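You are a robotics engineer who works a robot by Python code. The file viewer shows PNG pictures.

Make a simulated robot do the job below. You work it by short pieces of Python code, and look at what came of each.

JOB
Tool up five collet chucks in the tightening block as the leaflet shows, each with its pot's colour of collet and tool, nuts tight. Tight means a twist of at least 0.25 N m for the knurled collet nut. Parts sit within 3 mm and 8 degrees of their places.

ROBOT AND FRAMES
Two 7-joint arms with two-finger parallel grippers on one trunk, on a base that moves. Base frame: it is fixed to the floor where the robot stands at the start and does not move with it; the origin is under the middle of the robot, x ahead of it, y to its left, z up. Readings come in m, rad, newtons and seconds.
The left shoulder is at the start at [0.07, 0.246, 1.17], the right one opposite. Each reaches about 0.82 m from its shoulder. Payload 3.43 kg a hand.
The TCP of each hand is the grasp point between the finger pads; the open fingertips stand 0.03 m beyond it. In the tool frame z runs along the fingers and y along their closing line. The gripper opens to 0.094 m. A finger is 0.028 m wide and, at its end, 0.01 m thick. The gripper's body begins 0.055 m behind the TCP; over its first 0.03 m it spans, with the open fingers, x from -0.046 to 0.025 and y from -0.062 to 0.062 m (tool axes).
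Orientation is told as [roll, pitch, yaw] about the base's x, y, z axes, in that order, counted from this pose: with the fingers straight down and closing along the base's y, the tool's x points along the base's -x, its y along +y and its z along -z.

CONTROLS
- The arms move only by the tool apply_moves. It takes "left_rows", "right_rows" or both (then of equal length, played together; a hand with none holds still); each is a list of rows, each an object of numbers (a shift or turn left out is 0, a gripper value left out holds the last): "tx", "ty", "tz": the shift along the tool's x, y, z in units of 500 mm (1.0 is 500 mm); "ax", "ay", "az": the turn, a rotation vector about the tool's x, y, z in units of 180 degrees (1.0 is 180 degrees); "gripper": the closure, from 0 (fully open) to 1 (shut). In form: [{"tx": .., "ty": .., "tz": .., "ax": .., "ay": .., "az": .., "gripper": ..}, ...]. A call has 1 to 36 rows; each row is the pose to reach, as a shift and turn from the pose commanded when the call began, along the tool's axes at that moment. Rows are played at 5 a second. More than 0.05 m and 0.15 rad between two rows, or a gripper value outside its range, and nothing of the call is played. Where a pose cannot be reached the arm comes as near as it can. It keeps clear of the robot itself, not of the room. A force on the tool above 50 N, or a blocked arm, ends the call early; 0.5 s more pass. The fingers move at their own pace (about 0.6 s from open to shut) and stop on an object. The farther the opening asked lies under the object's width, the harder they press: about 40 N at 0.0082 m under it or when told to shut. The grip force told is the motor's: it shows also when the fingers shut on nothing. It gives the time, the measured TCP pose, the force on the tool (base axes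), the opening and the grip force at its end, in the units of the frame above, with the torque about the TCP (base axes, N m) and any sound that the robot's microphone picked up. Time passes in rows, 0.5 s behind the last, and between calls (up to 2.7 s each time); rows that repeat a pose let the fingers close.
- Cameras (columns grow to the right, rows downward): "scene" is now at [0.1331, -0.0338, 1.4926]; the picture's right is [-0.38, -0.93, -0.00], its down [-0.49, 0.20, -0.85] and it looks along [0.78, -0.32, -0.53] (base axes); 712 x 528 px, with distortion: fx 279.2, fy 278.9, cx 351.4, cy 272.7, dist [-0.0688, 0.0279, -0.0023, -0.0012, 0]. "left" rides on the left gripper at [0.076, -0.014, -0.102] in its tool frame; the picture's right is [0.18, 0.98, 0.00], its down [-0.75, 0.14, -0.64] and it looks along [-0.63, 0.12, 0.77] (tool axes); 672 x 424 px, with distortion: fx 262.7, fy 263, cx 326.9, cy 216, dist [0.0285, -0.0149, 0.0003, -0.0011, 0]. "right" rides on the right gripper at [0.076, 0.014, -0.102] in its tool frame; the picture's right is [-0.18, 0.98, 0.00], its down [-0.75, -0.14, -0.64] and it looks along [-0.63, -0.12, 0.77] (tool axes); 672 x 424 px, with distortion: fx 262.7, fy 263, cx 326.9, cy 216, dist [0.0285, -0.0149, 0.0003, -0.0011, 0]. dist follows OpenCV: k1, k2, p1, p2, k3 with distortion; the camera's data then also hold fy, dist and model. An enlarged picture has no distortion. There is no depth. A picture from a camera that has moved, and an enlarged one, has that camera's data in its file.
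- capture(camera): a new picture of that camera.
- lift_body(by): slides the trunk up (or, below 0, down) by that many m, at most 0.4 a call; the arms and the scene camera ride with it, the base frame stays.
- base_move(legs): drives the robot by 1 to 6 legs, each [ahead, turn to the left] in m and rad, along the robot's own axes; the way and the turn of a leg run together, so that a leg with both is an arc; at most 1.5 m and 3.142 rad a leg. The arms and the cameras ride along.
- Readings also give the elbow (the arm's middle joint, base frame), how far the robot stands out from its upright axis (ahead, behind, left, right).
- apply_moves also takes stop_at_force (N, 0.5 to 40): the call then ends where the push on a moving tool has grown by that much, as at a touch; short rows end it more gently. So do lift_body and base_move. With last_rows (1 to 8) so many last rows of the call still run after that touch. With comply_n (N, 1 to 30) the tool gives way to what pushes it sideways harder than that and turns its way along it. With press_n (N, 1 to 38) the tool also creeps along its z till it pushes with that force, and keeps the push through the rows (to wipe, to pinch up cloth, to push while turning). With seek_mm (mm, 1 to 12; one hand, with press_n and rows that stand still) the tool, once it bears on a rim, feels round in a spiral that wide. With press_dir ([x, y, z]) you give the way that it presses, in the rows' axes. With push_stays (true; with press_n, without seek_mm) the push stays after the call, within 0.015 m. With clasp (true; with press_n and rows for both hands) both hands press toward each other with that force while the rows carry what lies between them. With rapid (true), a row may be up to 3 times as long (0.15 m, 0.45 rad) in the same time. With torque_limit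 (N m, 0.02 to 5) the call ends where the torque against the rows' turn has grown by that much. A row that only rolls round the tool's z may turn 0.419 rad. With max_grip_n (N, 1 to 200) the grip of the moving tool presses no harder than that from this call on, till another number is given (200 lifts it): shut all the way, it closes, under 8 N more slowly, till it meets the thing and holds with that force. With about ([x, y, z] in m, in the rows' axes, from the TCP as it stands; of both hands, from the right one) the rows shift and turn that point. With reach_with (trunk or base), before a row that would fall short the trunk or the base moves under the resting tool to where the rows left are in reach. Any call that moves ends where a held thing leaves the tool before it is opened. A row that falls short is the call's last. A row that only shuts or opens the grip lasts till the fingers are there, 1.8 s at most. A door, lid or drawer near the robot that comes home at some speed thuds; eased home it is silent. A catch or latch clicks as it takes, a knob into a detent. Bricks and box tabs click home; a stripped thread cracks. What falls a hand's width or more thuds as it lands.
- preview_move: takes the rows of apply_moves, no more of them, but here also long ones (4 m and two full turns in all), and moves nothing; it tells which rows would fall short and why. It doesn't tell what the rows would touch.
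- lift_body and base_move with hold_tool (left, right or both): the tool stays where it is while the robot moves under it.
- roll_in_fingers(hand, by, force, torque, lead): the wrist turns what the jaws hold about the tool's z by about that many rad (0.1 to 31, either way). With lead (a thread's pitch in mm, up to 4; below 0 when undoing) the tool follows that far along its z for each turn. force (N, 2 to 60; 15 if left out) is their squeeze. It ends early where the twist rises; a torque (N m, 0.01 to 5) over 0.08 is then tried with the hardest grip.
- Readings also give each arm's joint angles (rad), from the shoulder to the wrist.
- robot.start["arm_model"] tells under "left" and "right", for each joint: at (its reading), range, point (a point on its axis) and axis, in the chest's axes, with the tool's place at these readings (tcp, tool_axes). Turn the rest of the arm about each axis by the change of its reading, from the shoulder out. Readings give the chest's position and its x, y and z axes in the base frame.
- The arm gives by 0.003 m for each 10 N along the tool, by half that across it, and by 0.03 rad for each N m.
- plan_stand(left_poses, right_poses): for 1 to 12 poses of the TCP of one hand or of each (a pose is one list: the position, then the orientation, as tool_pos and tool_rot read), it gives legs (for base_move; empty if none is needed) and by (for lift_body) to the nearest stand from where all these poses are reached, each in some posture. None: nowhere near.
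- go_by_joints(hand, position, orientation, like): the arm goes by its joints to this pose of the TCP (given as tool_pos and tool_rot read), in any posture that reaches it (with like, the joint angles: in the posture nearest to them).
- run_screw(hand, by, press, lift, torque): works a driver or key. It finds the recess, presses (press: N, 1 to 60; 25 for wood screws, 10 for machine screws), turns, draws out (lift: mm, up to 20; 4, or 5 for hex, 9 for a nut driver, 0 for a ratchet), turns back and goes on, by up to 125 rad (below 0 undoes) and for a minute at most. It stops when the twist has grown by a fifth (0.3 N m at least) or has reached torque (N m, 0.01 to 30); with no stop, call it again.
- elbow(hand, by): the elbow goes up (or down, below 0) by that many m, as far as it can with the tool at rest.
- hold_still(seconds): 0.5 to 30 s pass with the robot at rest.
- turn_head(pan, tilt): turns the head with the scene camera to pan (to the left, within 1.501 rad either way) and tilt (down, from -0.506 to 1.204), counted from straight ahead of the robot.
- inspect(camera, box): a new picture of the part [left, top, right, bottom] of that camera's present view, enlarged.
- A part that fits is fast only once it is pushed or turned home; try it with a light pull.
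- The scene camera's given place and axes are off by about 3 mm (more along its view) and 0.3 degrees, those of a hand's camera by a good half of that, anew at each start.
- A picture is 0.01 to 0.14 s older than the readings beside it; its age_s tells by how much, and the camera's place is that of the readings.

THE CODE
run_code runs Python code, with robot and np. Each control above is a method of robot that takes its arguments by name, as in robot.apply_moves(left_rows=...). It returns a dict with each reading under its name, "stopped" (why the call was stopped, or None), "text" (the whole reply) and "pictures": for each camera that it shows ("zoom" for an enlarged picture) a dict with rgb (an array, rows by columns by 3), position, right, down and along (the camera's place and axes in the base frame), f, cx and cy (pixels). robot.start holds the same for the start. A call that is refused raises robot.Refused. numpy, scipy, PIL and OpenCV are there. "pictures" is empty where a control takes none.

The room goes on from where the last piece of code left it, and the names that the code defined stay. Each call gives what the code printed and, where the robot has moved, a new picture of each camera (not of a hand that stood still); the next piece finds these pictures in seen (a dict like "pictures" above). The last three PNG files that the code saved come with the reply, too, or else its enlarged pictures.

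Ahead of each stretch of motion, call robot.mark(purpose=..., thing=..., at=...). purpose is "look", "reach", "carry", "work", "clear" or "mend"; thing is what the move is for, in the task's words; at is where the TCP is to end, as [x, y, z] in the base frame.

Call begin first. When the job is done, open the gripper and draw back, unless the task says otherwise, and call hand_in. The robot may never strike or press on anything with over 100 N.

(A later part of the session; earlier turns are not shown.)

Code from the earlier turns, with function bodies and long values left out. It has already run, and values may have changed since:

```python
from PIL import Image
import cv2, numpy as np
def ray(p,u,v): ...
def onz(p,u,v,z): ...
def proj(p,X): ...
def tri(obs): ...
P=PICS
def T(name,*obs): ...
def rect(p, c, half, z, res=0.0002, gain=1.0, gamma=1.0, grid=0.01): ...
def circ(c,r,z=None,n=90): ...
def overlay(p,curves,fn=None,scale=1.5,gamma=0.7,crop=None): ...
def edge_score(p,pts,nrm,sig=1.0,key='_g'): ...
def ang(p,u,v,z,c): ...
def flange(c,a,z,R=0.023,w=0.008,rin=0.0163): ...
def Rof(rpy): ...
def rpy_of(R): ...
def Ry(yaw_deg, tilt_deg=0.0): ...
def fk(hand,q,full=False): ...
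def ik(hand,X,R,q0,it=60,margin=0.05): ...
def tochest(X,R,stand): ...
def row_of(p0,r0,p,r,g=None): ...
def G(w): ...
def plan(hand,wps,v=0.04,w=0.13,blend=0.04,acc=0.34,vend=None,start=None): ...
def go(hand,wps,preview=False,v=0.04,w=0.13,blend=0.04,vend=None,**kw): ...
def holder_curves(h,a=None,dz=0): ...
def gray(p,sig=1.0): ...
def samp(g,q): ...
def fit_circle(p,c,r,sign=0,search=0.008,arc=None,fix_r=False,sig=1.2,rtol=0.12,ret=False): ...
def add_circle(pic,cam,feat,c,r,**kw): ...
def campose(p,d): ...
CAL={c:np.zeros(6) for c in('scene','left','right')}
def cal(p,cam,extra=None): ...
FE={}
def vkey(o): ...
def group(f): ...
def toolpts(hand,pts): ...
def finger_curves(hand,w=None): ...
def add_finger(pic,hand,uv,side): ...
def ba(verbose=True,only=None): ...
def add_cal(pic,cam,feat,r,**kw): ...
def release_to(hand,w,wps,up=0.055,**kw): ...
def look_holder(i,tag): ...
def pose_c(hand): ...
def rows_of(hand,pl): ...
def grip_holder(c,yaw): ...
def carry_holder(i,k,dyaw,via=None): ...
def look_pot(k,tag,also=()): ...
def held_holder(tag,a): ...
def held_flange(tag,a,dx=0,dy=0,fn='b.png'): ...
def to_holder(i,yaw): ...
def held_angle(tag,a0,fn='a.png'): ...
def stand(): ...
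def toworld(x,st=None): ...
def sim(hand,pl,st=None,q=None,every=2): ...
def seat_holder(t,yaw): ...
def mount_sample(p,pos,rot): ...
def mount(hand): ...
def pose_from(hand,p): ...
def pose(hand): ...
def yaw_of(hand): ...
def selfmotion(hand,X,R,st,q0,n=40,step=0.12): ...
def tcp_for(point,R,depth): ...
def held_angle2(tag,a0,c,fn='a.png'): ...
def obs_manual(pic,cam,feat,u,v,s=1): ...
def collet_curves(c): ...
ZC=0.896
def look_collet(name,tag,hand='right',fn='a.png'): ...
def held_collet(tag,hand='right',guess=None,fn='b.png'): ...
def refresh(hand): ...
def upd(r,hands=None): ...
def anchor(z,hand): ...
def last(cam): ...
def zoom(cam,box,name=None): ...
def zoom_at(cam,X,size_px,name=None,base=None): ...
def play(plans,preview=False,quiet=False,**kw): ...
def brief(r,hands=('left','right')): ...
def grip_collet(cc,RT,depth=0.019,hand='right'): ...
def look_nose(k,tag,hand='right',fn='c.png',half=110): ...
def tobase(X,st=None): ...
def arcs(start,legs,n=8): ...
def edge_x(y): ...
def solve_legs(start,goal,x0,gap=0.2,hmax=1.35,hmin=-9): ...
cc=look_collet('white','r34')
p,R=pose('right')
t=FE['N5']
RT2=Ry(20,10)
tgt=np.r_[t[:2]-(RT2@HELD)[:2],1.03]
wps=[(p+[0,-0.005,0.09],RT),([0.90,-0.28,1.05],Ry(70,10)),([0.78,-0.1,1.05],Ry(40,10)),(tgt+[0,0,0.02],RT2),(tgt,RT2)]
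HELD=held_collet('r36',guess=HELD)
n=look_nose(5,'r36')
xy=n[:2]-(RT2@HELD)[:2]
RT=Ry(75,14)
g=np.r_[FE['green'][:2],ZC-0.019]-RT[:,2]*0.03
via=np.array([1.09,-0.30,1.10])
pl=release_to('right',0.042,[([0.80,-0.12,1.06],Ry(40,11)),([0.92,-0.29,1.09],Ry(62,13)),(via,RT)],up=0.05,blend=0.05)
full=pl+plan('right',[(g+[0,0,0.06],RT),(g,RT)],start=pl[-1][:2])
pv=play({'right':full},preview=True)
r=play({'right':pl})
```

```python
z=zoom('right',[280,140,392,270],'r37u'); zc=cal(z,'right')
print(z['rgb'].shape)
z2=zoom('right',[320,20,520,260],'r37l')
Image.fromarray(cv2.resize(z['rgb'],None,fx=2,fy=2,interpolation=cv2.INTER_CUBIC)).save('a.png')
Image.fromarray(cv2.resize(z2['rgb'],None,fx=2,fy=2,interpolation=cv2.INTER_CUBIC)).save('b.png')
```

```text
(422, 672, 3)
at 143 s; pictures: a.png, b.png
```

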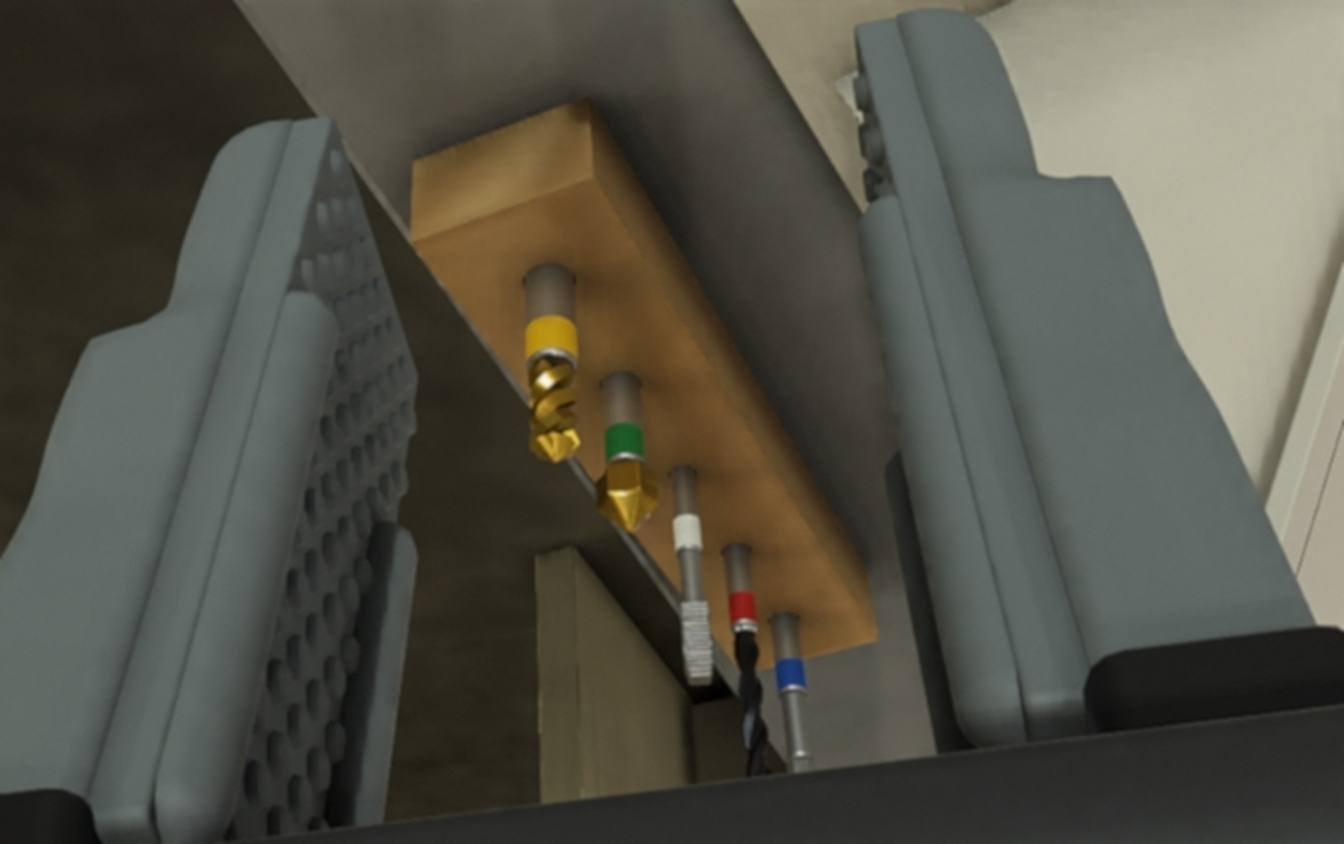

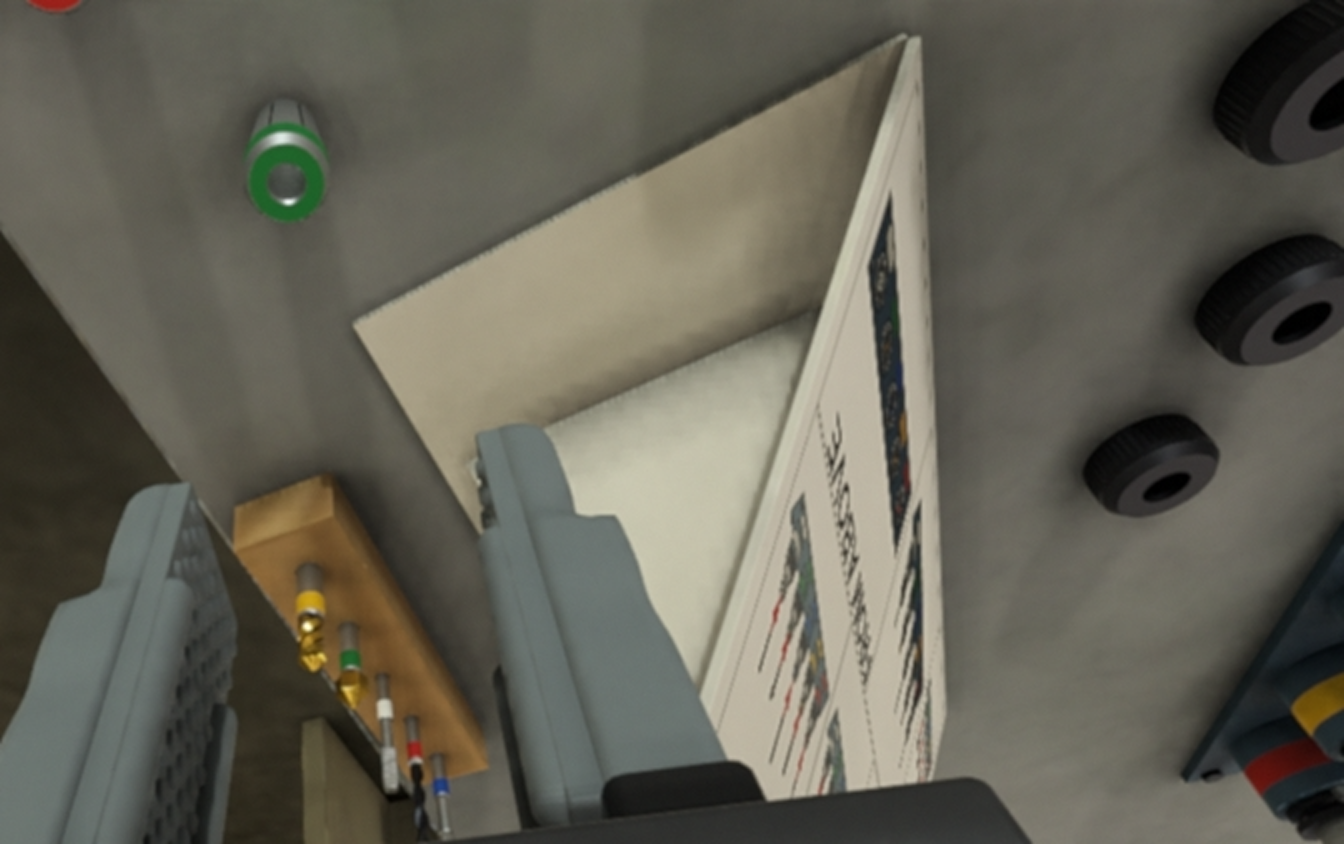

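```python
def height_at(p,u,v,xy):
    o,d=ray(p,u,v); t=((np.array(xy[:2])-o[:2])@d[:2])/(d[:2]@d[:2]); X=o+t*d; return X[2],np.linalg.norm(X[:2]-xy[:2])
zc=cal(P['r37u'],'right')
a=onz(zc,413/2,160/2,0.862); b=onz(zc,588/2,98/2,0.862); print(a,b,height_at(zc,411/2,244/2,a),height_at(zc,594/2,179/2,b))
ZS=height_at(zc,594/2,179/2,b)[0]
print('far corner',onz(zc,878/2,640/2,ZS))
for k,(u,v),band,tip in [('yellow',(550,282),(552,340),(555,447)),('green',(621,385),(624,441),(630,528)),('white',(683,474),(687,533),(699,678)),('red',(737,552),(741,607),(760,772)),('blue',(785,620),(790,675),(800,770))]:
    X=onz(zc,u/2,v/2,ZS); FE['t_'+k]=X; print(k,X,'band',height_at(zc,band[0]/2,band[1]/2,X),'tip',height_at(zc,tip[0]/2,tip[1]/2,X))
zl=cal(P['r37l'],'right')
print('leaf base',onz(zl,353/2,323/2,0.864),onz(zl,905/2,35/2,0.864),'strut',onz(zl,545/2,428/2,0.864),onz(zl,812/2,312/2,0.864),onz(zl,472/2,460/2,0.864),'table edge',onz(zl,0,228/2,0.862),onz(zl,180/2,475/2,0.862))
print(CAL)
```

```text
[ 1.2086 -0.1432  0.862 ] [ 1.1613 -0.1408  0.862 ] (np.float64(0.8909806438949724), np.float64(0.0002725144040864143)) (np.float64(0.8899743867234369), np.float64(0.00042313129002806454))
far corner [1.168  0.0892 0.89  ]
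yellow [ 1.1856 -0.1148  0.89  ] band (np.float64(0.9089862375083348), np.float64(7.500355316340712e-05)) tip (np.float64(0.941527533260266), np.float64(4.5608362267611716e-05))
green [ 1.187  -0.0706  0.89  ] band (np.float64(0.9088854442253607), np.float64(8.76842709680994e-05)) tip (np.float64(0.9365183424388793), np.float64(0.00011866235453947742))
white [ 1.1883 -0.0264  0.89  ] band (np.float64(0.9105000934801364), np.float64(0.00026630443750228725)) tip (np.float64(0.9569230266335482), np.float64(0.0003010144851862648))
red [1.1896 0.018  0.89  ] band (np.float64(0.9097603035906051), np.float64(0.0005069635510547156)) tip (np.float64(0.9643490477543042), np.float64(4.0240582301474286e-05))
blue [1.1907 0.0621 0.89  ] band (np.float64(0.9104375818578702), np.float64(0.0005103854470958695)) tip (np.float64(0.9438157851294458), np.float64(0.000929437386945544))
leaf base [ 1.1212 -0.2035  0.864 ] [ 0.932  -0.2145  0.864 ] strut [ 1.0695 -0.1222  0.864 ] [ 0.9631 -0.1281  0.864 ] [ 1.1027 -0.1202  0.864 ] table edge [ 1.214  -0.2896  0.862 ] [ 1.2203 -0.1702  0.862 ]
{'scene': array([ 0.0024, -0.0004,  0.0001,  0.0033,  0.0023, -0.0046]), 'left': array([-0.0018,  0.    , -0.0003, -0.    , -0.0013, -0.0024]), 'right': array([-0.0004,  0.0001,  0.0003,  0.0008,  0.0003, -0.0017])}
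at 143 s; pictures: none, as the robot has not moved
```

```python
wps=[(g+[0,-0.003,0.08],RT),(g+[0,0,0.04],RT)]
r=go('right',wps,blend=0.03)
cc=look_collet('green','r38')
```

```text
t 145.0 stopped: None
right [ 1.1109 -0.28    0.9469] (cam,tool dev [[-0.2, -0.1, -0.1], [0.1, -0.2, 0.8]] ) rot [ -0.05 -14.07  74.75] F [0.2, 0.3, 0.7] T [0.01, 0.0, -0.03] w 0.0417 g 0.0 q [ 1.38  1.35  1.66  1.02 -0.88 -1.58 -0.5 ] elb [ 0.78 -0.42  1.16]
r38green green [ 1.1109 -0.2738  0.896 ] d [-1.9 -1.1] r 11.22 1.94
at 145 s; pictures: scene, right, a.png
```

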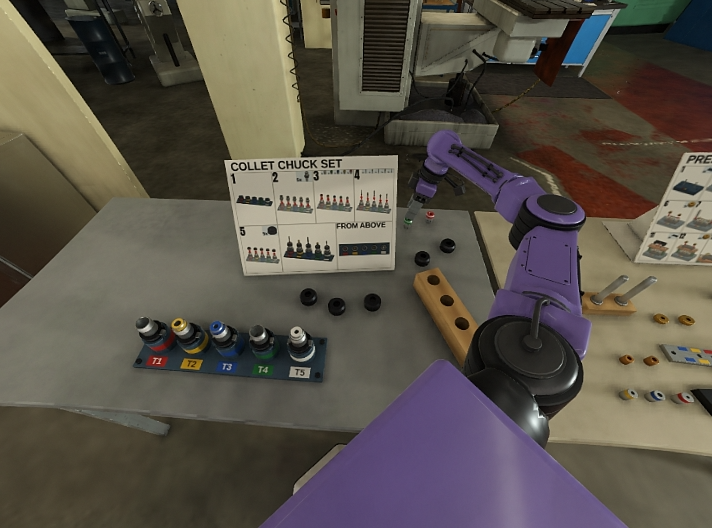

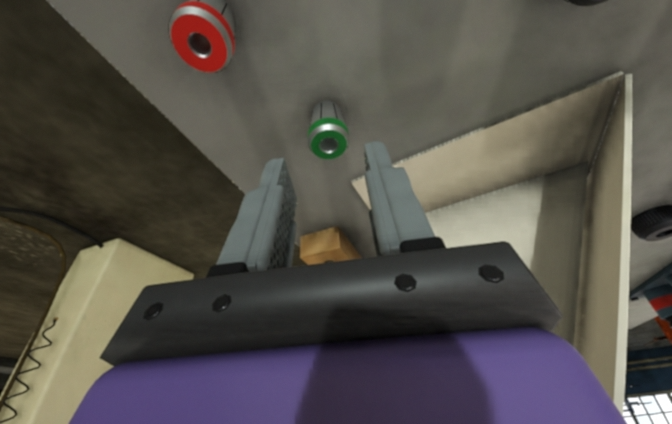

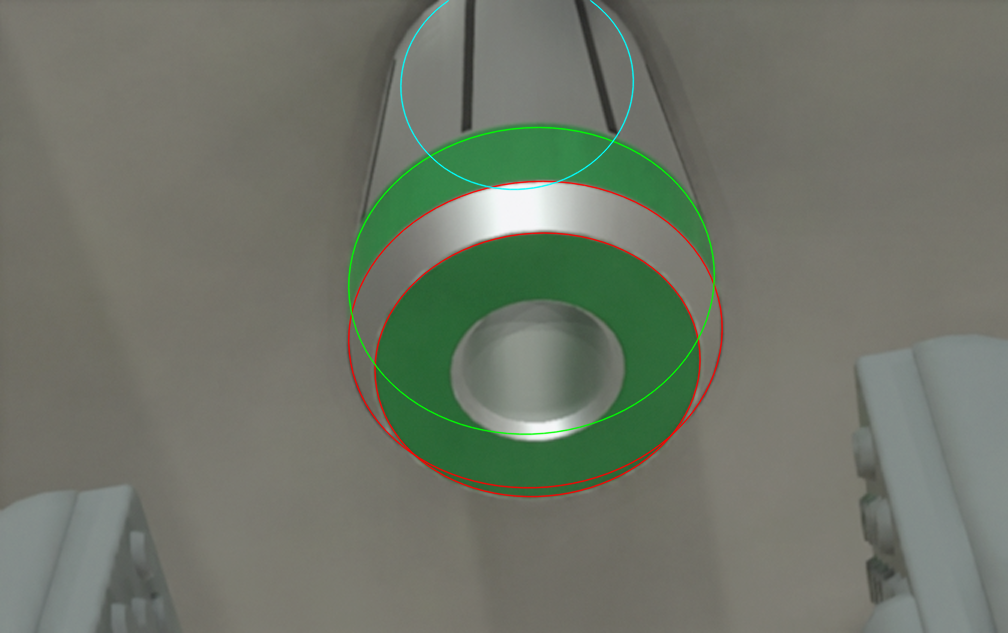

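```python
r=grip_collet(cc,RT)
p,R=pose('right'); HELD=held_collet('r39',guess=R.T@(np.r_[cc[:2],ZC]-p),fn='a.png')
assert 0.021<r['right_width']<0.028 and r['right_grasp_force']>10
t=FE['N4']+[-0.001,-0.0005,0]; RT2=Ry(200,14); tgt=np.r_[t[:2]-(RT2@HELD)[:2],1.03]
wps=[(p+[0,-0.01,0.09],RT),([0.92,-0.30,1.05],Ry(105,14)),([0.77,-0.1,1.05],Ry(160,14)),(tgt+[0,0,0.02],RT2),(tgt,RT2)]
pl=plan('right',wps,blend=0.04,w=0.14); q=sim('right',pl,every=4)
pv=play({'right':pl+plan('right',[(tgt-[0,0,0.04],RT2)],start=pl[-1][:2])},preview=True); assert 'every row is in reach' in pv['text']
robot.mark(purpose='carry',thing='green collet',at=list(np.r_[tgt[:2],0.994]))
r=play({'right':pl})
HELD=held_collet('r40',guess=HELD)
n=look_nose(4,'r40')
```

```text
t 147.2 stopped: None
right [ 1.1097 -0.2799  0.9062] (cam,tool dev [[1.1, 0.6, 0.6], [-0.2, 0.6, -0.4]] ) rot [ -0.   -13.97  75.06] F [0.7, -0.6, 0.3] T [-0.02, 0.0, -0.01] w 0.0252 g 19.6 q [ 1.32  1.32  1.61  0.98 -0.88 -1.46 -0.59] elb [ 0.78 -0.41  1.16]
held [-0.0036  0.      0.0114] 11.32 1.77
0 [ 1.11  -0.281  0.913] err 0.0001 q [ 1.33  1.32  1.61  0.99 -0.88 -1.48 -0.58] elbow [ 0.779 -0.412  1.159]
4 [ 1.054 -0.293  1.012] err 0.0000 q [ 1.5   1.56  1.68  1.34 -0.82 -1.78 -0.43] elbow [ 0.739 -0.466  1.182]
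8 [ 0.911 -0.283  1.049] err 0.0000 q [ 1.55  1.91  1.74  1.93 -0.64 -1.96 -0.51] elbow [ 0.659 -0.525  1.187]
12 [ 0.824 -0.173  1.05 ] err 0.0000 q [ 1.56  1.72  1.75  2.19 -0.58 -2.   -0.59] elbow [ 0.705 -0.496  1.186]
16 [ 0.75  -0.047  1.05 ] err 0.0000 q [ 1.56  1.23  1.75  2.18 -0.56 -2.02 -0.62] elbow [ 0.793 -0.387  1.185]
20 [0.695 0.092 1.05 ] err 0.0000 q [ 1.56  0.63  1.73  1.83 -0.56 -2.13 -0.8 ] elbow [ 0.816 -0.217  1.183]
22 [0.692 0.1   1.03 ] err 0.0001 q [ 1.51  0.6   1.73  1.81 -0.62 -2.11 -0.84] elbow [ 0.814 -0.208  1.171]
27 rows; every row is in reach
t 152.4 stopped: None
right [0.6902 0.0989 1.0296] (cam,tool dev [[-0.1, -0.9, 0.7], [-0.3, 0.7, -0.8]] ) rot [  -0.08  -14.1  -159.89] F [0.6, 0.2, -1.0] T [-0.06, 0.0, 0.0] w 0.0251 g 18.8 q [ 1.48  0.6   1.76  1.81 -0.62 -2.14 -0.81] elb [ 0.81 -0.21  1.17]
held [-0.0038  0.      0.0115] 11.27 1.87
N4 [0.6889 0.0981 0.9671] d [ 1.7 -0.1] 2.32
at 152 s; pictures: scene, right, a.png, b.png, c.png
```

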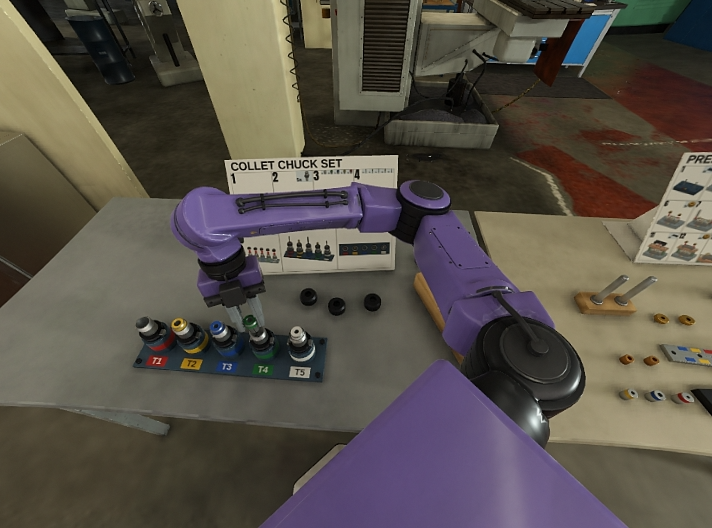

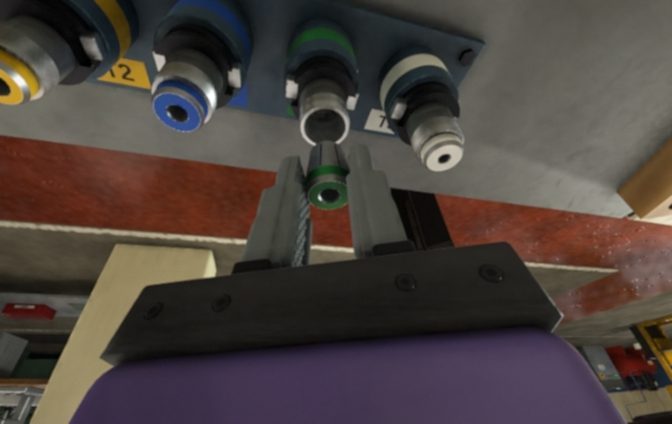

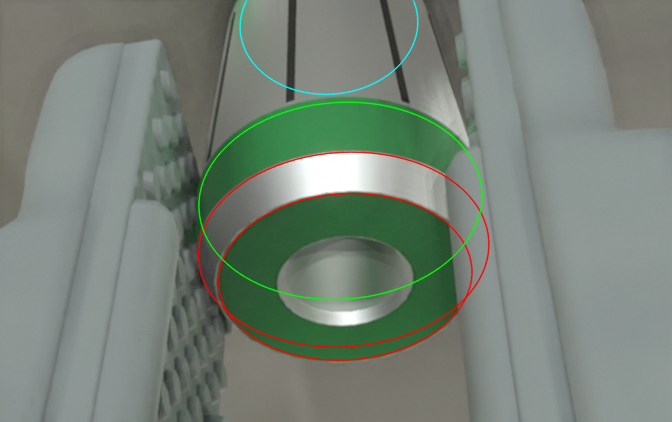

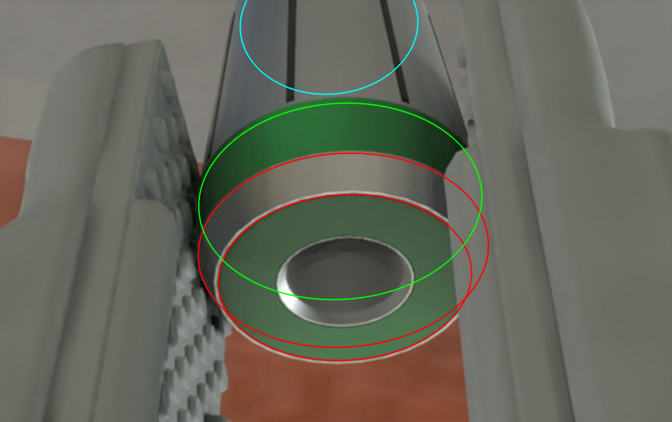

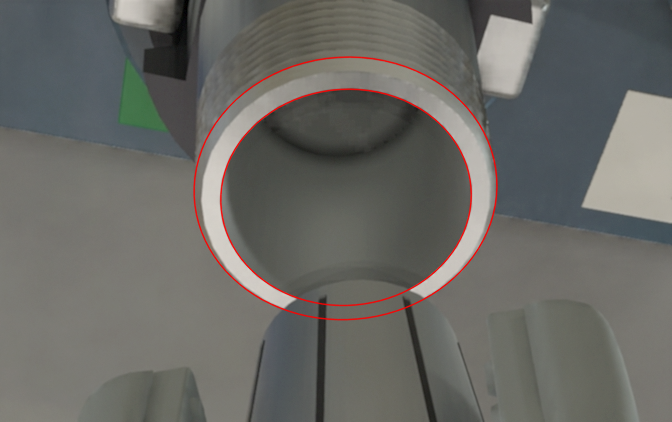

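```python
z=zoom('right',[350,165,500,265],'r40col'); zc=cal(z,'right')
st=stand()
def wb(pts): return toworld(np.array(pts,float),(st[0],st[1],st[2],0))
cs=[]
for x_,col in [(-0.27,(255,0,0)),(-0.15,(0,255,0)),(0,(0,255,255))]:
    cs.append((wb([[x_,-0.1,0.3],[x_,-0.1,1.0],[x_,0.1,1.0],[x_,0.1,0.3],[x_,-0.1,0.3]]),col))
overlay(zc,cs,'a.png',gamma=0.4)
u,v=proj(cal(P['r40N4'],'right'),n)[0]; obs_manual('r40N4','right','N4',u,v)
for tag,k,cc_ in [('r27N3',3,[0.691,0.1802,0.9672]),('r31N2',2,[0.6961,0.2611,0.9671]),('r36N5',5,[0.6812,0.0158,0.9672])]:
    u,v=proj(cal(P[tag],'right'),np.array(cc_))[0]; obs_manual(tag,'right','N%d'%k,u,v)
FE['S3']=FE['N3']+[0,0,0.009]; FE['S5']=FE['N5']+[0,0,0.009]; FE['S2']=FE['N2']+[0,0,0.009]
for k in (3,5):
    zoom_at('right',FE['S%d'%k],112,'r40S%d'%k,P['r40']); add_cal('r40S%d'%k,'right','S%d'%k,0.0112,search=0.004,rtol=0.06)
add_cal('s37','scene','S5',0.0112,search=0.002,rtol=0.06); add_cal('s29','scene','S3',0.0112,search=0.002,rtol=0.06); add_cal('s32','scene','S2',0.0112,search=0.002,rtol=0.06)
add_cal('r31','right','S3',0.0112,search=0.002,rtol=0.06,sig=0.6)
ba(only='TNS')
```

```text
r40S3 S3 [0.6924 0.1806 0.9762] d [0.4 0.4] r 11.3 2.27
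r40S5 S5 [0.6827 0.0148 0.9762] d [ 0.2 -1.4] r 11.58 1.84
s37 S5 [0.6815 0.0151 0.9762] d [-1.  -1.1] r 11.34 1.97
s29 S3 [0.6913 0.1797 0.9762] d [-0.7 -0.5] r 11.27 1.89
s32 S2 [0.6964 0.2615 0.9761] d [-0.3 -0.8] r 11.28 1.99
r31 S3 [0.6911 0.1792 0.9762] d [-0.9 -1. ] r 10.96 1.78
N2 [0.6969 0.2616 0.9659] [0.6 0.5 0.8]
N3 [0.692  0.18   0.9659] [0.4 0.4 0.8]
N4 [0.6875 0.0979 0.9659] [0.3 0.3 0.8]
N5 [0.6823 0.016  0.9659] [0.7 0.5 0.8]
S2 [0.6963 0.2616 0.9759] [1.1 1.  0.8]
S3 [0.6915 0.1801 0.9759] [0.4 0.3 0.8]
S5 [0.6819 0.0151 0.9759] [0.5 0.5 0.8]
T1 [0.7018 0.3446 0.919 ] [0.5 0.5 0.9]
T2 [0.6971 0.2626 0.919 ] [0.4 0.4 0.9]
T3 [0.6924 0.1805 0.9191] [0.4 0.3 0.9]
T4 [0.6877 0.0985 0.919 ] [0.4 0.3 0.9]
T5 [0.6829 0.0165 0.9191] [0.4 0.4 0.9]
scene [ 1.94 -1.03  0.68  1.77  2.64 -4.52] [1.1 1.3 0.8 1.8 1.6 1. ]
left [-1.8  -0.02  0.29  0.13 -0.95 -2.19] [0.9 0.9 1.  1.9 1.8 1.3]
right [-0.54  0.18  1.59  2.33  0.99 -1.57] [0.3 0.5 0.5 1.8 1.5 1.3]
finger [0.0125 0.0016 0.0294] res mm (last) [0.  0.1 0.1 0.1 0.  0.  0.1 0.  0.1 0.1 0.  0.1] max 0.8 cost 30.5
at 152 s; pictures: a.png
```

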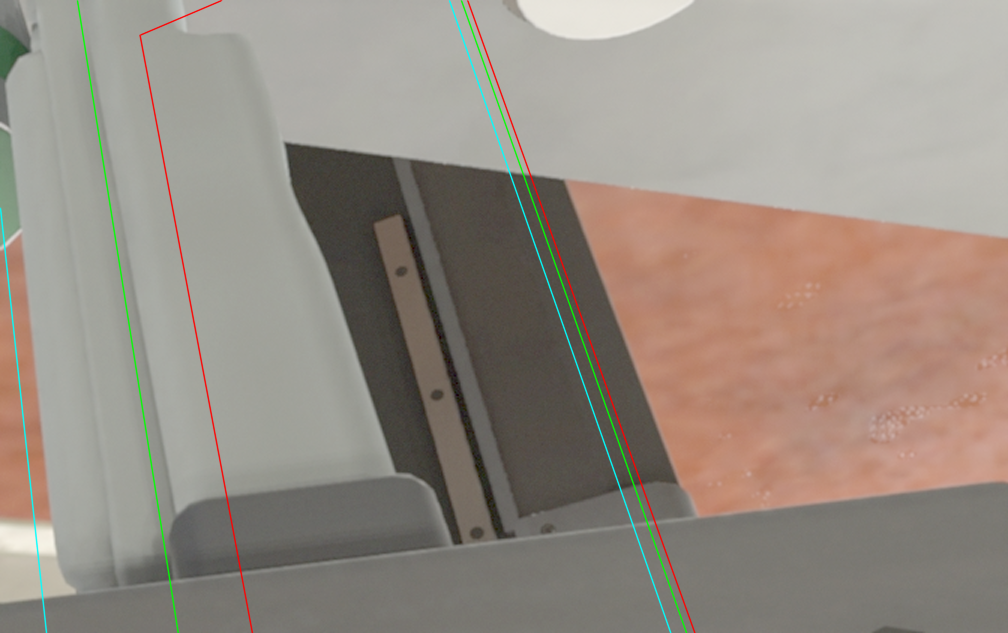

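```python
for i in range(1,6): FE['N%d'%i]=np.r_[FE['T%d'%i][:2]+[-0.0003,-0.0005],0.966]
HELD=held_collet('r40',guess=HELD); n=look_nose(4,'r40')
xy=n[:2]-(RT2@HELD)[:2]
r=go('right',[(np.r_[xy,1.018],RT2),(np.r_[xy,0.990],RT2)],v=0.012,blend=0.005,stop_at_force=4)
assert pose('right')[0][2]<0.999
RT=Ry(35,17); g=np.r_[FE['red'][:2]+[-0.001,-0.001],ZC-0.019]-RT[:,2]*0.03
pl=release_to('right',0.042,[([0.77,-0.10,1.05],Ry(155,15)),([0.93,-0.31,1.05],Ry(85,16)),(g+[-0.01,0,0.11],RT),(g+[0,0,0.04],RT)],up=0.05,blend=0.05,w=0.14)
full=pl+plan('right',[(g,RT)],start=pl[-1][:2])
q=sim('right',full,every=4)
pv=play({'right':full},preview=True); assert 'every row is in reach' in pv['text']
robot.mark(purpose='reach',thing='red collet',at=list(g))
r=play({'right':pl})
cc=look_collet('red','r41')
z=zoom_at('scene',FE['N4'],100,'s41'); Image.fromarray(z['rgb']).save('b.png')
```

```text
held [-0.0038 -0.0003  0.0115] 11.31 1.65
N4 [0.6878 0.0979 0.966 ] d [ 0.5 -0.1] 2.34
t 154.8 stopped: stopped in row 7 (right hand): the force on the tool changed by as much as was asked; the commanded pose now lies on the row's line, as far along as the tool got
right [0.695  0.1006 0.9955] (cam,tool dev [[-0.7, -0.5, -0.2], [0.7, 0.5, 0.2]] ) rot [  -0.12  -14.08 -159.87] F [0.6, 1.7, 0.5] T [0.08, -0.03, -0.01] w 0.0251 g 19.5 q [ 1.4   0.6   1.76  1.81 -0.72 -2.09 -0.86] elb [ 0.82 -0.21  1.14]
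Traceback (most recent call last):
  File "code78", line 8, in <module>
    pl=release_to('right',0.042,[([0.77,-0.10,1.05],Ry(155,15)),([0.93,-0.31,1.05],Ry(85,16)),(g+[-0.01,0,0.11],RT),(g+[0,0,0.04],RT)],up=0.05,blend=0.05,w=0.14)
TypeError: release_to() got multiple values for argument 'w'
at 155 s; pictures: scene, right, b.png, c.png
```

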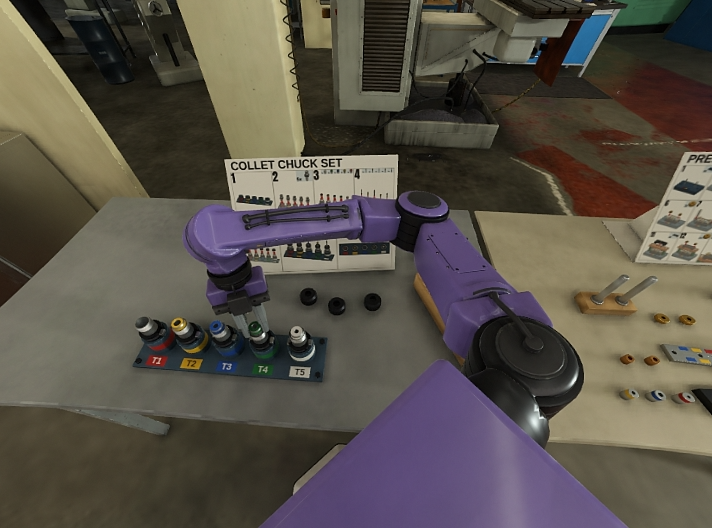

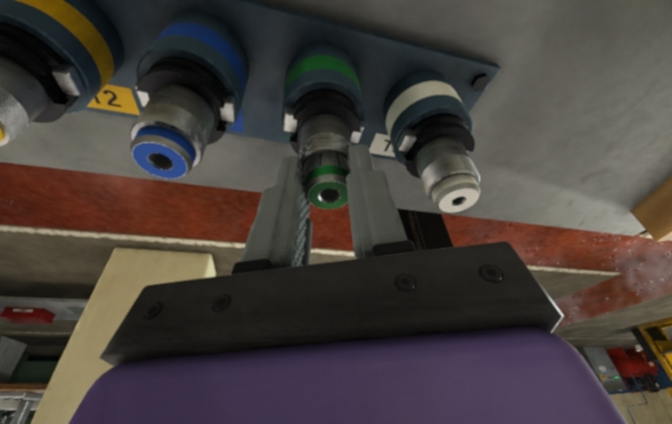

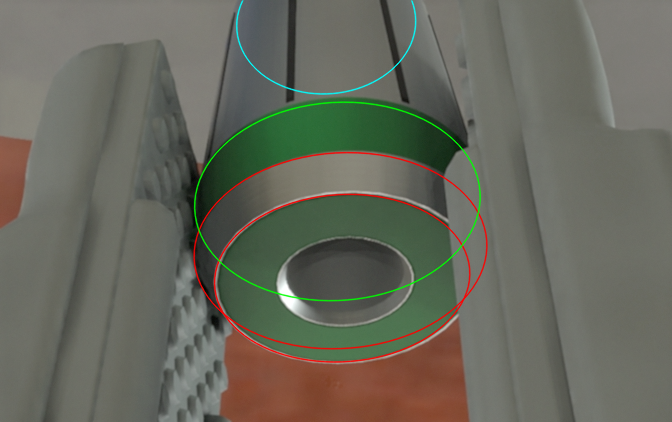

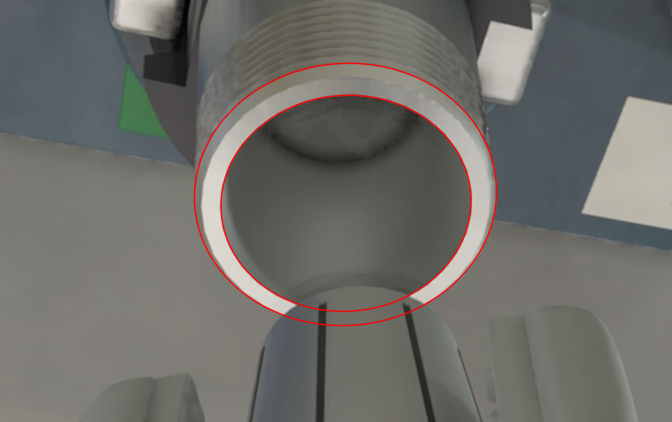

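```python
RT=Ry(35,17); g=np.r_[FE['red'][:2]+[-0.001,-0.001],ZC-0.019]-RT[:,2]*0.03
pl=release_to('right',0.042,[([0.77,-0.10,1.05],Ry(155,15)),([0.93,-0.31,1.05],Ry(85,16)),(g+[-0.01,0,0.11],RT),(g+[0,0,0.04],RT)],up=0.05,blend=0.05)
full=pl+plan('right',[(g,RT)],start=pl[-1][:2])
q=sim('right',full,every=4)
pv=play({'right':full},preview=True); assert 'every row is in reach' in pv['text']
robot.mark(purpose='reach',thing='red collet',at=list(g))
r=play({'right':pl})
cc=look_collet('red','r41')
z=zoom_at('scene',FE['N4'],100,'s41'); Image.fromarray(z['rgb']).save('b.png')
```

```text
0 [0.695 0.101 0.996] err 0.0000 q [ 1.41  0.6   1.76  1.8  -0.72 -2.1  -0.86] elbow [ 0.812 -0.209  1.142]
4 [0.712 0.054 1.047] err 0.0000 q [ 1.52  0.79  1.77  1.94 -0.57 -2.11 -0.71] elbow [ 0.82  -0.264  1.174]
8 [ 0.763 -0.077  1.049] err 0.0000 q [ 1.51  1.37  1.81  2.22 -0.56 -2.   -0.55] elbow [ 0.773 -0.424  1.181]
12 [ 0.826 -0.174  1.05 ] err 0.0000 q [ 1.5   1.75  1.81  2.2  -0.6  -1.92 -0.49] elbow [ 0.697 -0.503  1.187]
16 [ 0.894 -0.262  1.05 ] err 0.0000 q [ 1.49  1.94  1.79  2.03 -0.67 -1.85 -0.37] elbow [ 0.65  -0.53   1.191]
20 [ 0.982 -0.322  1.041] err 0.0000 q [ 1.46  1.88  1.78  1.73 -0.81 -1.73 -0.16] elbow [ 0.666 -0.522  1.192]
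24 [ 1.095 -0.348  1.02 ] err 0.0000 q [ 1.42  1.6   1.78  1.27 -1.   -1.62  0.11] elbow [ 0.731 -0.475  1.182]
28 [ 1.131 -0.354  0.946] err 0.0001 q [ 1.31  1.46  1.7   1.04 -1.03 -1.38  0.02] elbow [ 0.757 -0.446  1.167]
32 [ 1.131 -0.354  0.906] err 0.0001 q [ 1.24  1.43  1.66  1.   -1.01 -1.26 -0.05] elbow [ 0.761 -0.439  1.159]
33 rows; every row is in reach
t 161.1 stopped: None
right [ 1.1313 -0.3552  0.949 ] (cam,tool dev [[-0.3, -0.1, 0.3], [0.3, 0.1, -0.3]] ) rot [ -0.12 -16.97  35.08] F [0.7, 0.1, 0.5] T [0.0, 0.01, -0.03] w 0.0418 g 0.0 q [ 1.39  1.47  1.62  1.04 -1.02 -1.38  0.02] elb [ 0.76 -0.45  1.17]
r41red red [ 1.1379 -0.3482  0.8961] d [-1.  -0.4] r 11.18 2.05
at 161 s; pictures: scene, right, a.png, b.png
```

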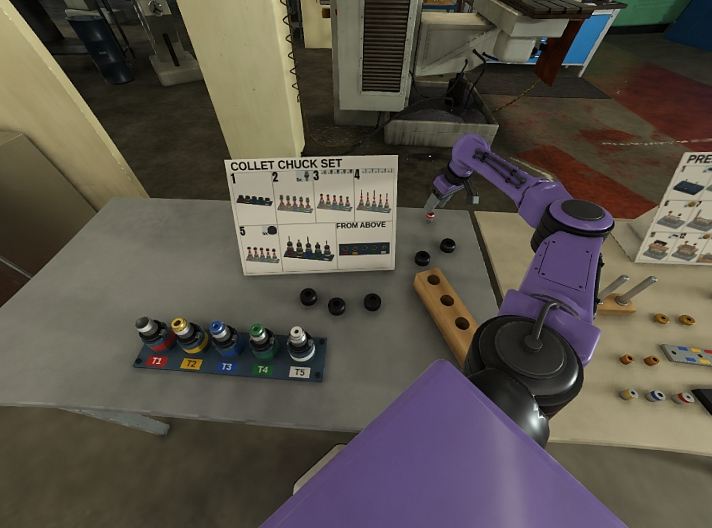

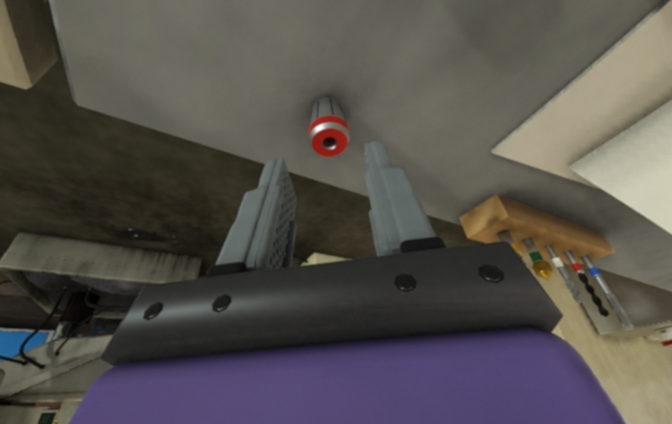

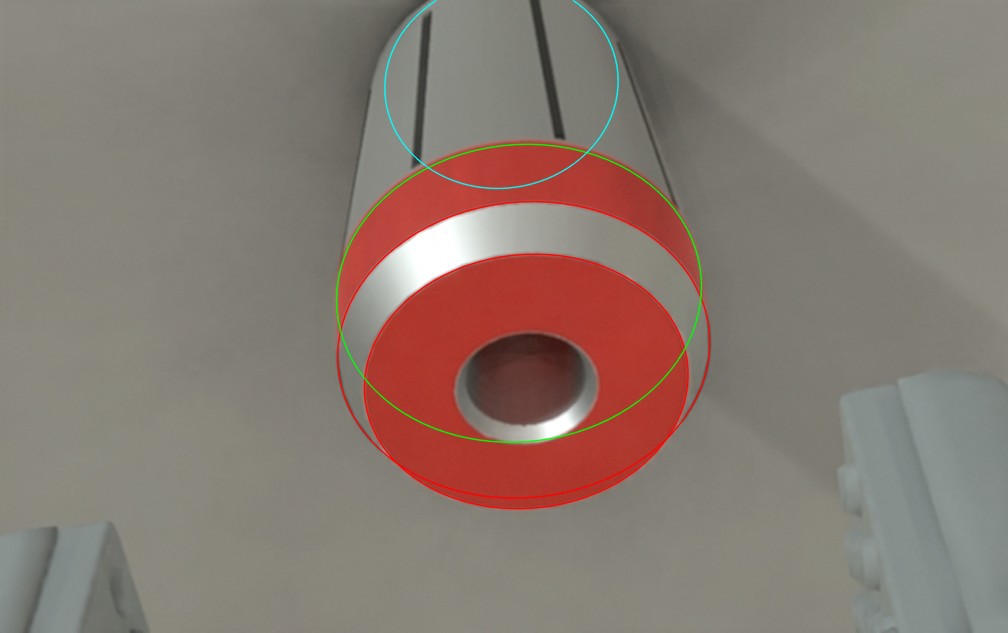

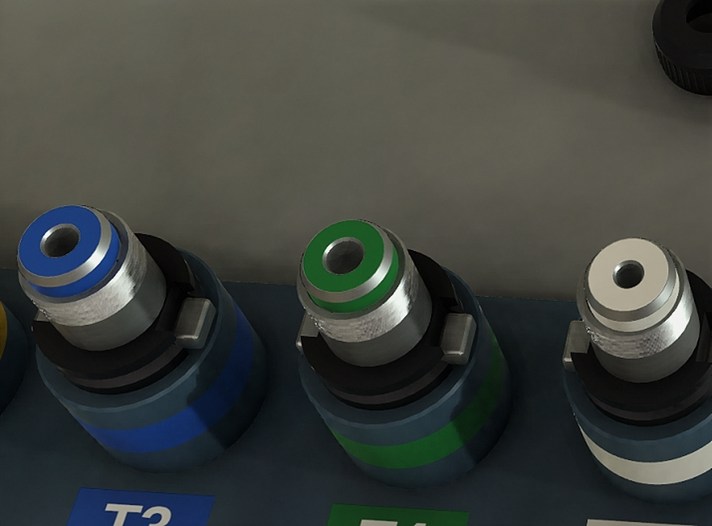

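```python
z=zoom('right',[450,185,660,340],'r41t'); Image.fromarray(cv2.resize(z['rgb'],None,fx=2,fy=2,interpolation=cv2.INTER_CUBIC)).save('d.png')
r=grip_collet(cc,RT)
p,R=pose('right'); HELD=held_collet('r42',guess=R.T@(np.r_[cc[:2],ZC]-p),fn=None)
assert 0.021<r['right_width']<0.028 and r['right_grasp_force']>10
z=zoom('right',[450,200,672,380],'r42t')
t=FE['N1']; RT2=Ry(70,17); tgt=np.r_[t[:2]-(RT2@HELD)[:2],1.03]
wps=[(p+[-0.005,0,0.10],RT),([0.93,-0.31,1.06],Ry(35,17)),([0.83,-0.06,1.06],Ry(50,17)),(tgt+[0,0,0.025],RT2),(tgt,RT2)]
pl=plan('right',wps,blend=0.05); q=sim('right',pl,every=4)
pv=play({'right':pl+plan('right',[(tgt-[0,0,0.04],RT2)],start=pl[-1][:2])},preview=True); assert 'every row is in reach' in pv['text']
robot.mark(purpose='carry',thing='red collet',at=list(np.r_[tgt[:2],0.994]))
r=play({'right':pl})
HELD=held_collet('r43',guess=HELD)
n=look_nose(1,'r43')
```

```text
t 163.4 stopped: None
right [ 1.1308 -0.3535  0.9057] (cam,tool dev [[0.1, -0.1, 0.0], [0.1, -0.2, -0.1]] ) rot [ -0.1  -17.05  34.98] F [0.5, -0.7, -0.2] T [0.05, 0.01, 0.03] w 0.0236 g 17.4 q [ 1.32  1.44  1.55  1.01 -1.   -1.24 -0.05] elb [ 0.76 -0.44  1.16]
held [-0.0072 -0.0001  0.0124] 11.23 1.67
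0 [ 1.13  -0.354  0.913] err 0.0001 q [ 1.34  1.44  1.56  1.01 -1.   -1.26 -0.04] elbow [ 0.761 -0.44   1.164]
4 [ 1.075 -0.342  1.02 ] err 0.0000 q [ 1.52  1.68  1.67  1.41 -1.05 -1.59  0.29] elbow [ 0.715 -0.489  1.183]
8 [ 0.931 -0.296  1.058] err 0.0000 q [ 1.53  2.02  1.78  2.08 -1.   -1.7   0.67] elbow [ 0.629 -0.538  1.19 ]
12 [ 0.867 -0.152  1.06 ] err 0.0000 q [ 1.48  1.73  1.86  2.29 -1.03 -1.75  1.03] elbow [ 0.702 -0.498  1.19 ]
16 [ 0.811 -0.004  1.059] err 0.0000 q [ 1.49  1.19  1.85  2.21 -1.09 -1.87  1.38] elbow [ 0.797 -0.378  1.178]
20 [0.761 0.146 1.057] err 0.0000 q [ 1.52  0.65  1.79  1.86 -1.16 -1.9   1.45] elbow [ 0.816 -0.222  1.175]
24 [0.711 0.296 1.055] err 0.0000 q [ 1.53  0.11  1.79  1.27 -1.26 -1.85  1.24] elbow [ 0.753 -0.08   1.176]
27 [0.698 0.334 1.03 ] err 0.0001 q [ 1.5  -0.05  1.78  1.06 -1.35 -1.77  1.11] elbow [ 0.721 -0.048  1.166]
32 rows; every row is in reach
t 169.6 stopped: None
right [0.696  0.3356 1.0286] (cam,tool dev [[-0.4, 0.4, -0.4], [0.1, -0.2, 0.2]] ) rot [ -0.02 -16.94  70.18] F [0.2, 0.0, -0.9] T [-0.02, 0.04, -0.01] w 0.0236 g 17.3 q [ 1.48 -0.05  1.81  1.06 -1.38 -1.79  1.11] elb [ 0.72 -0.04  1.16]
held [-0.0073 -0.0001  0.0124] 11.21 1.68
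N1 [0.7017 0.3434 0.966 ] d [ 0.1 -0.7] 1.6
at 170 s; pictures: scene, right, d.png, b.png, c.png
```

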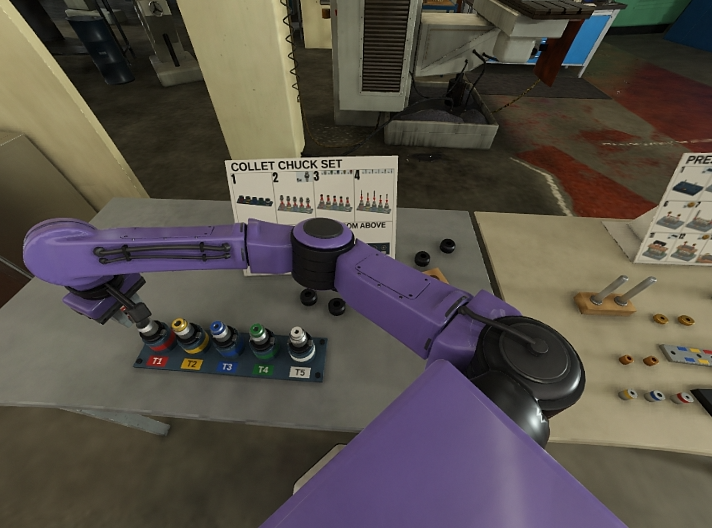

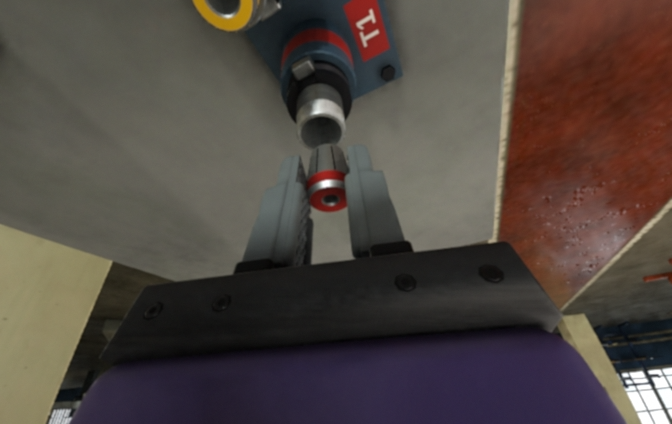

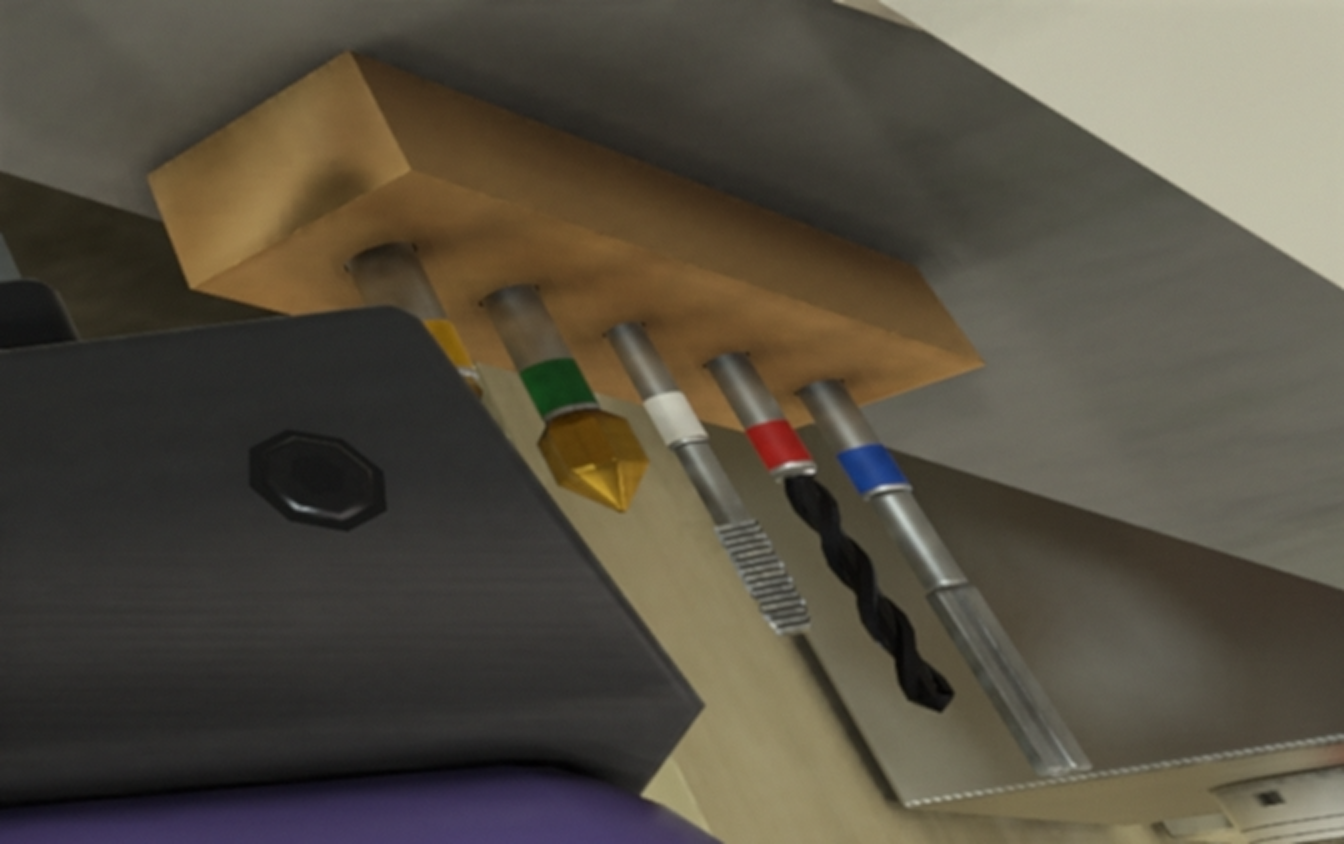

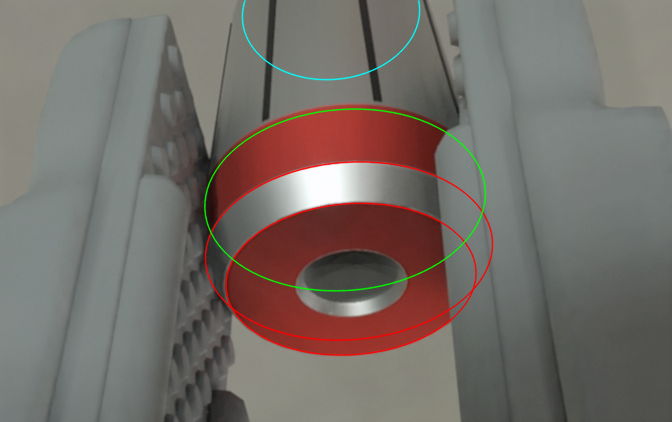

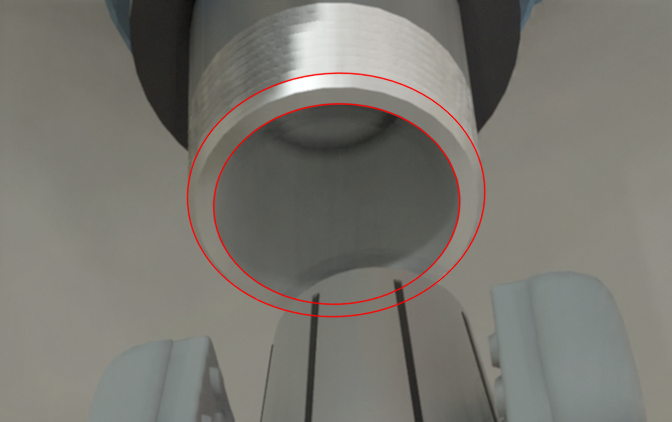

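```python
xy=n[:2]-(RT2@HELD)[:2]
r=go('right',[(np.r_[xy,1.018],RT2),(np.r_[xy,0.990],RT2)],v=0.012,blend=0.005,stop_at_force=4)
zc=cal(P['r41t'],'right'); za=cal(P['r37u'],'right')
for k,b1,b2 in [('yellow',(550,282),(385,262)),('green',(621,385),(510,298)),('white',(683,474),(625,332)),('red',(737,552),(729,362)),('blue',(785,620),(821,389))]:
    X,e=tri([(za,b1[0]/2,b1[1]/2),(zc,b2[0]/2,b2[1]/2)]); print(k,X,np.round(np.array(e)*1000,1))
print(tri([(za,588/2,98/2),(zc,350/2,53/2)]),tri([(za,594/2,179/2),(zc,410/2,171/2)]),tri([(za,878/2,640/2),(zc,985/2,365/2)]))
for k,pts in dict(green=[(548,368),(572,412),(592,455),(624,512)],white=[(666,400),(686,440),(737,525),(792,630)],red=[(770,428),(794,470),(942,710)],blue=[(862,455),(887,490),(950,592),(1062,770)]).items():
    print(k,[np.round(height_at(zc,u/2,v/2,FE['t_'+k]),4).tolist() for u,v in pts])
```

```text
t 172.0 stopped: stopped in row 7 (right hand): the force on the tool changed by as much as was asked; the commanded pose now lies on the row's line, as far along as the tool got
right [0.6979 0.3344 0.9947] (cam,tool dev [[0.3, 0.1, 0.4], [-0.3, -0.1, -0.4]] ) rot [ -0.08 -16.91  70.15] F [-0.2, 0.7, -0.5] T [-0.01, 0.02, 0.0] w 0.0236 g 16.9 q [ 1.43 -0.04  1.77  1.08 -1.42 -1.73  1.09] elb [ 0.72 -0.05  1.15]
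yellow [ 1.1844 -0.1149  0.89  ] [0.8 0.8]
green [ 1.1864 -0.0699  0.889 ] [0.6 0.6]
white [ 1.1876 -0.026   0.8892] [0.6 0.6]
red [1.1888 0.0183 0.8892] [0.7 0.7]
blue [1.19   0.0623 0.8891] [0.6 0.6]
(array([ 1.1607, -0.1399,  0.861 ]), [0.00071118252758315, 0.0007111825275827208]) (array([ 1.1609, -0.139 ,  0.888 ]), [0.00044951140693674546, 0.0004495114069366259]) (array([1.1675, 0.0905, 0.8883]), [0.0006686301780711242, 0.0006686301780715105])
green [[0.9058, 0.0016], [0.9157, 0.0017], [0.9249, 0.0013], [0.9369, 0.0015]]
white [[0.9061, 0.0017], [0.9154, 0.0013], [0.9346, 0.0016], [0.9562, 0.0009]]
red [[0.9062, 0.0017], [0.9164, 0.0015], [0.9694, 0.0018]]
blue [[0.9067, 0.0011], [0.9158, 0.0015], [0.9404, 0.0012], [0.9793, 0.0009]]
at 172 s; pictures: scene, right
```

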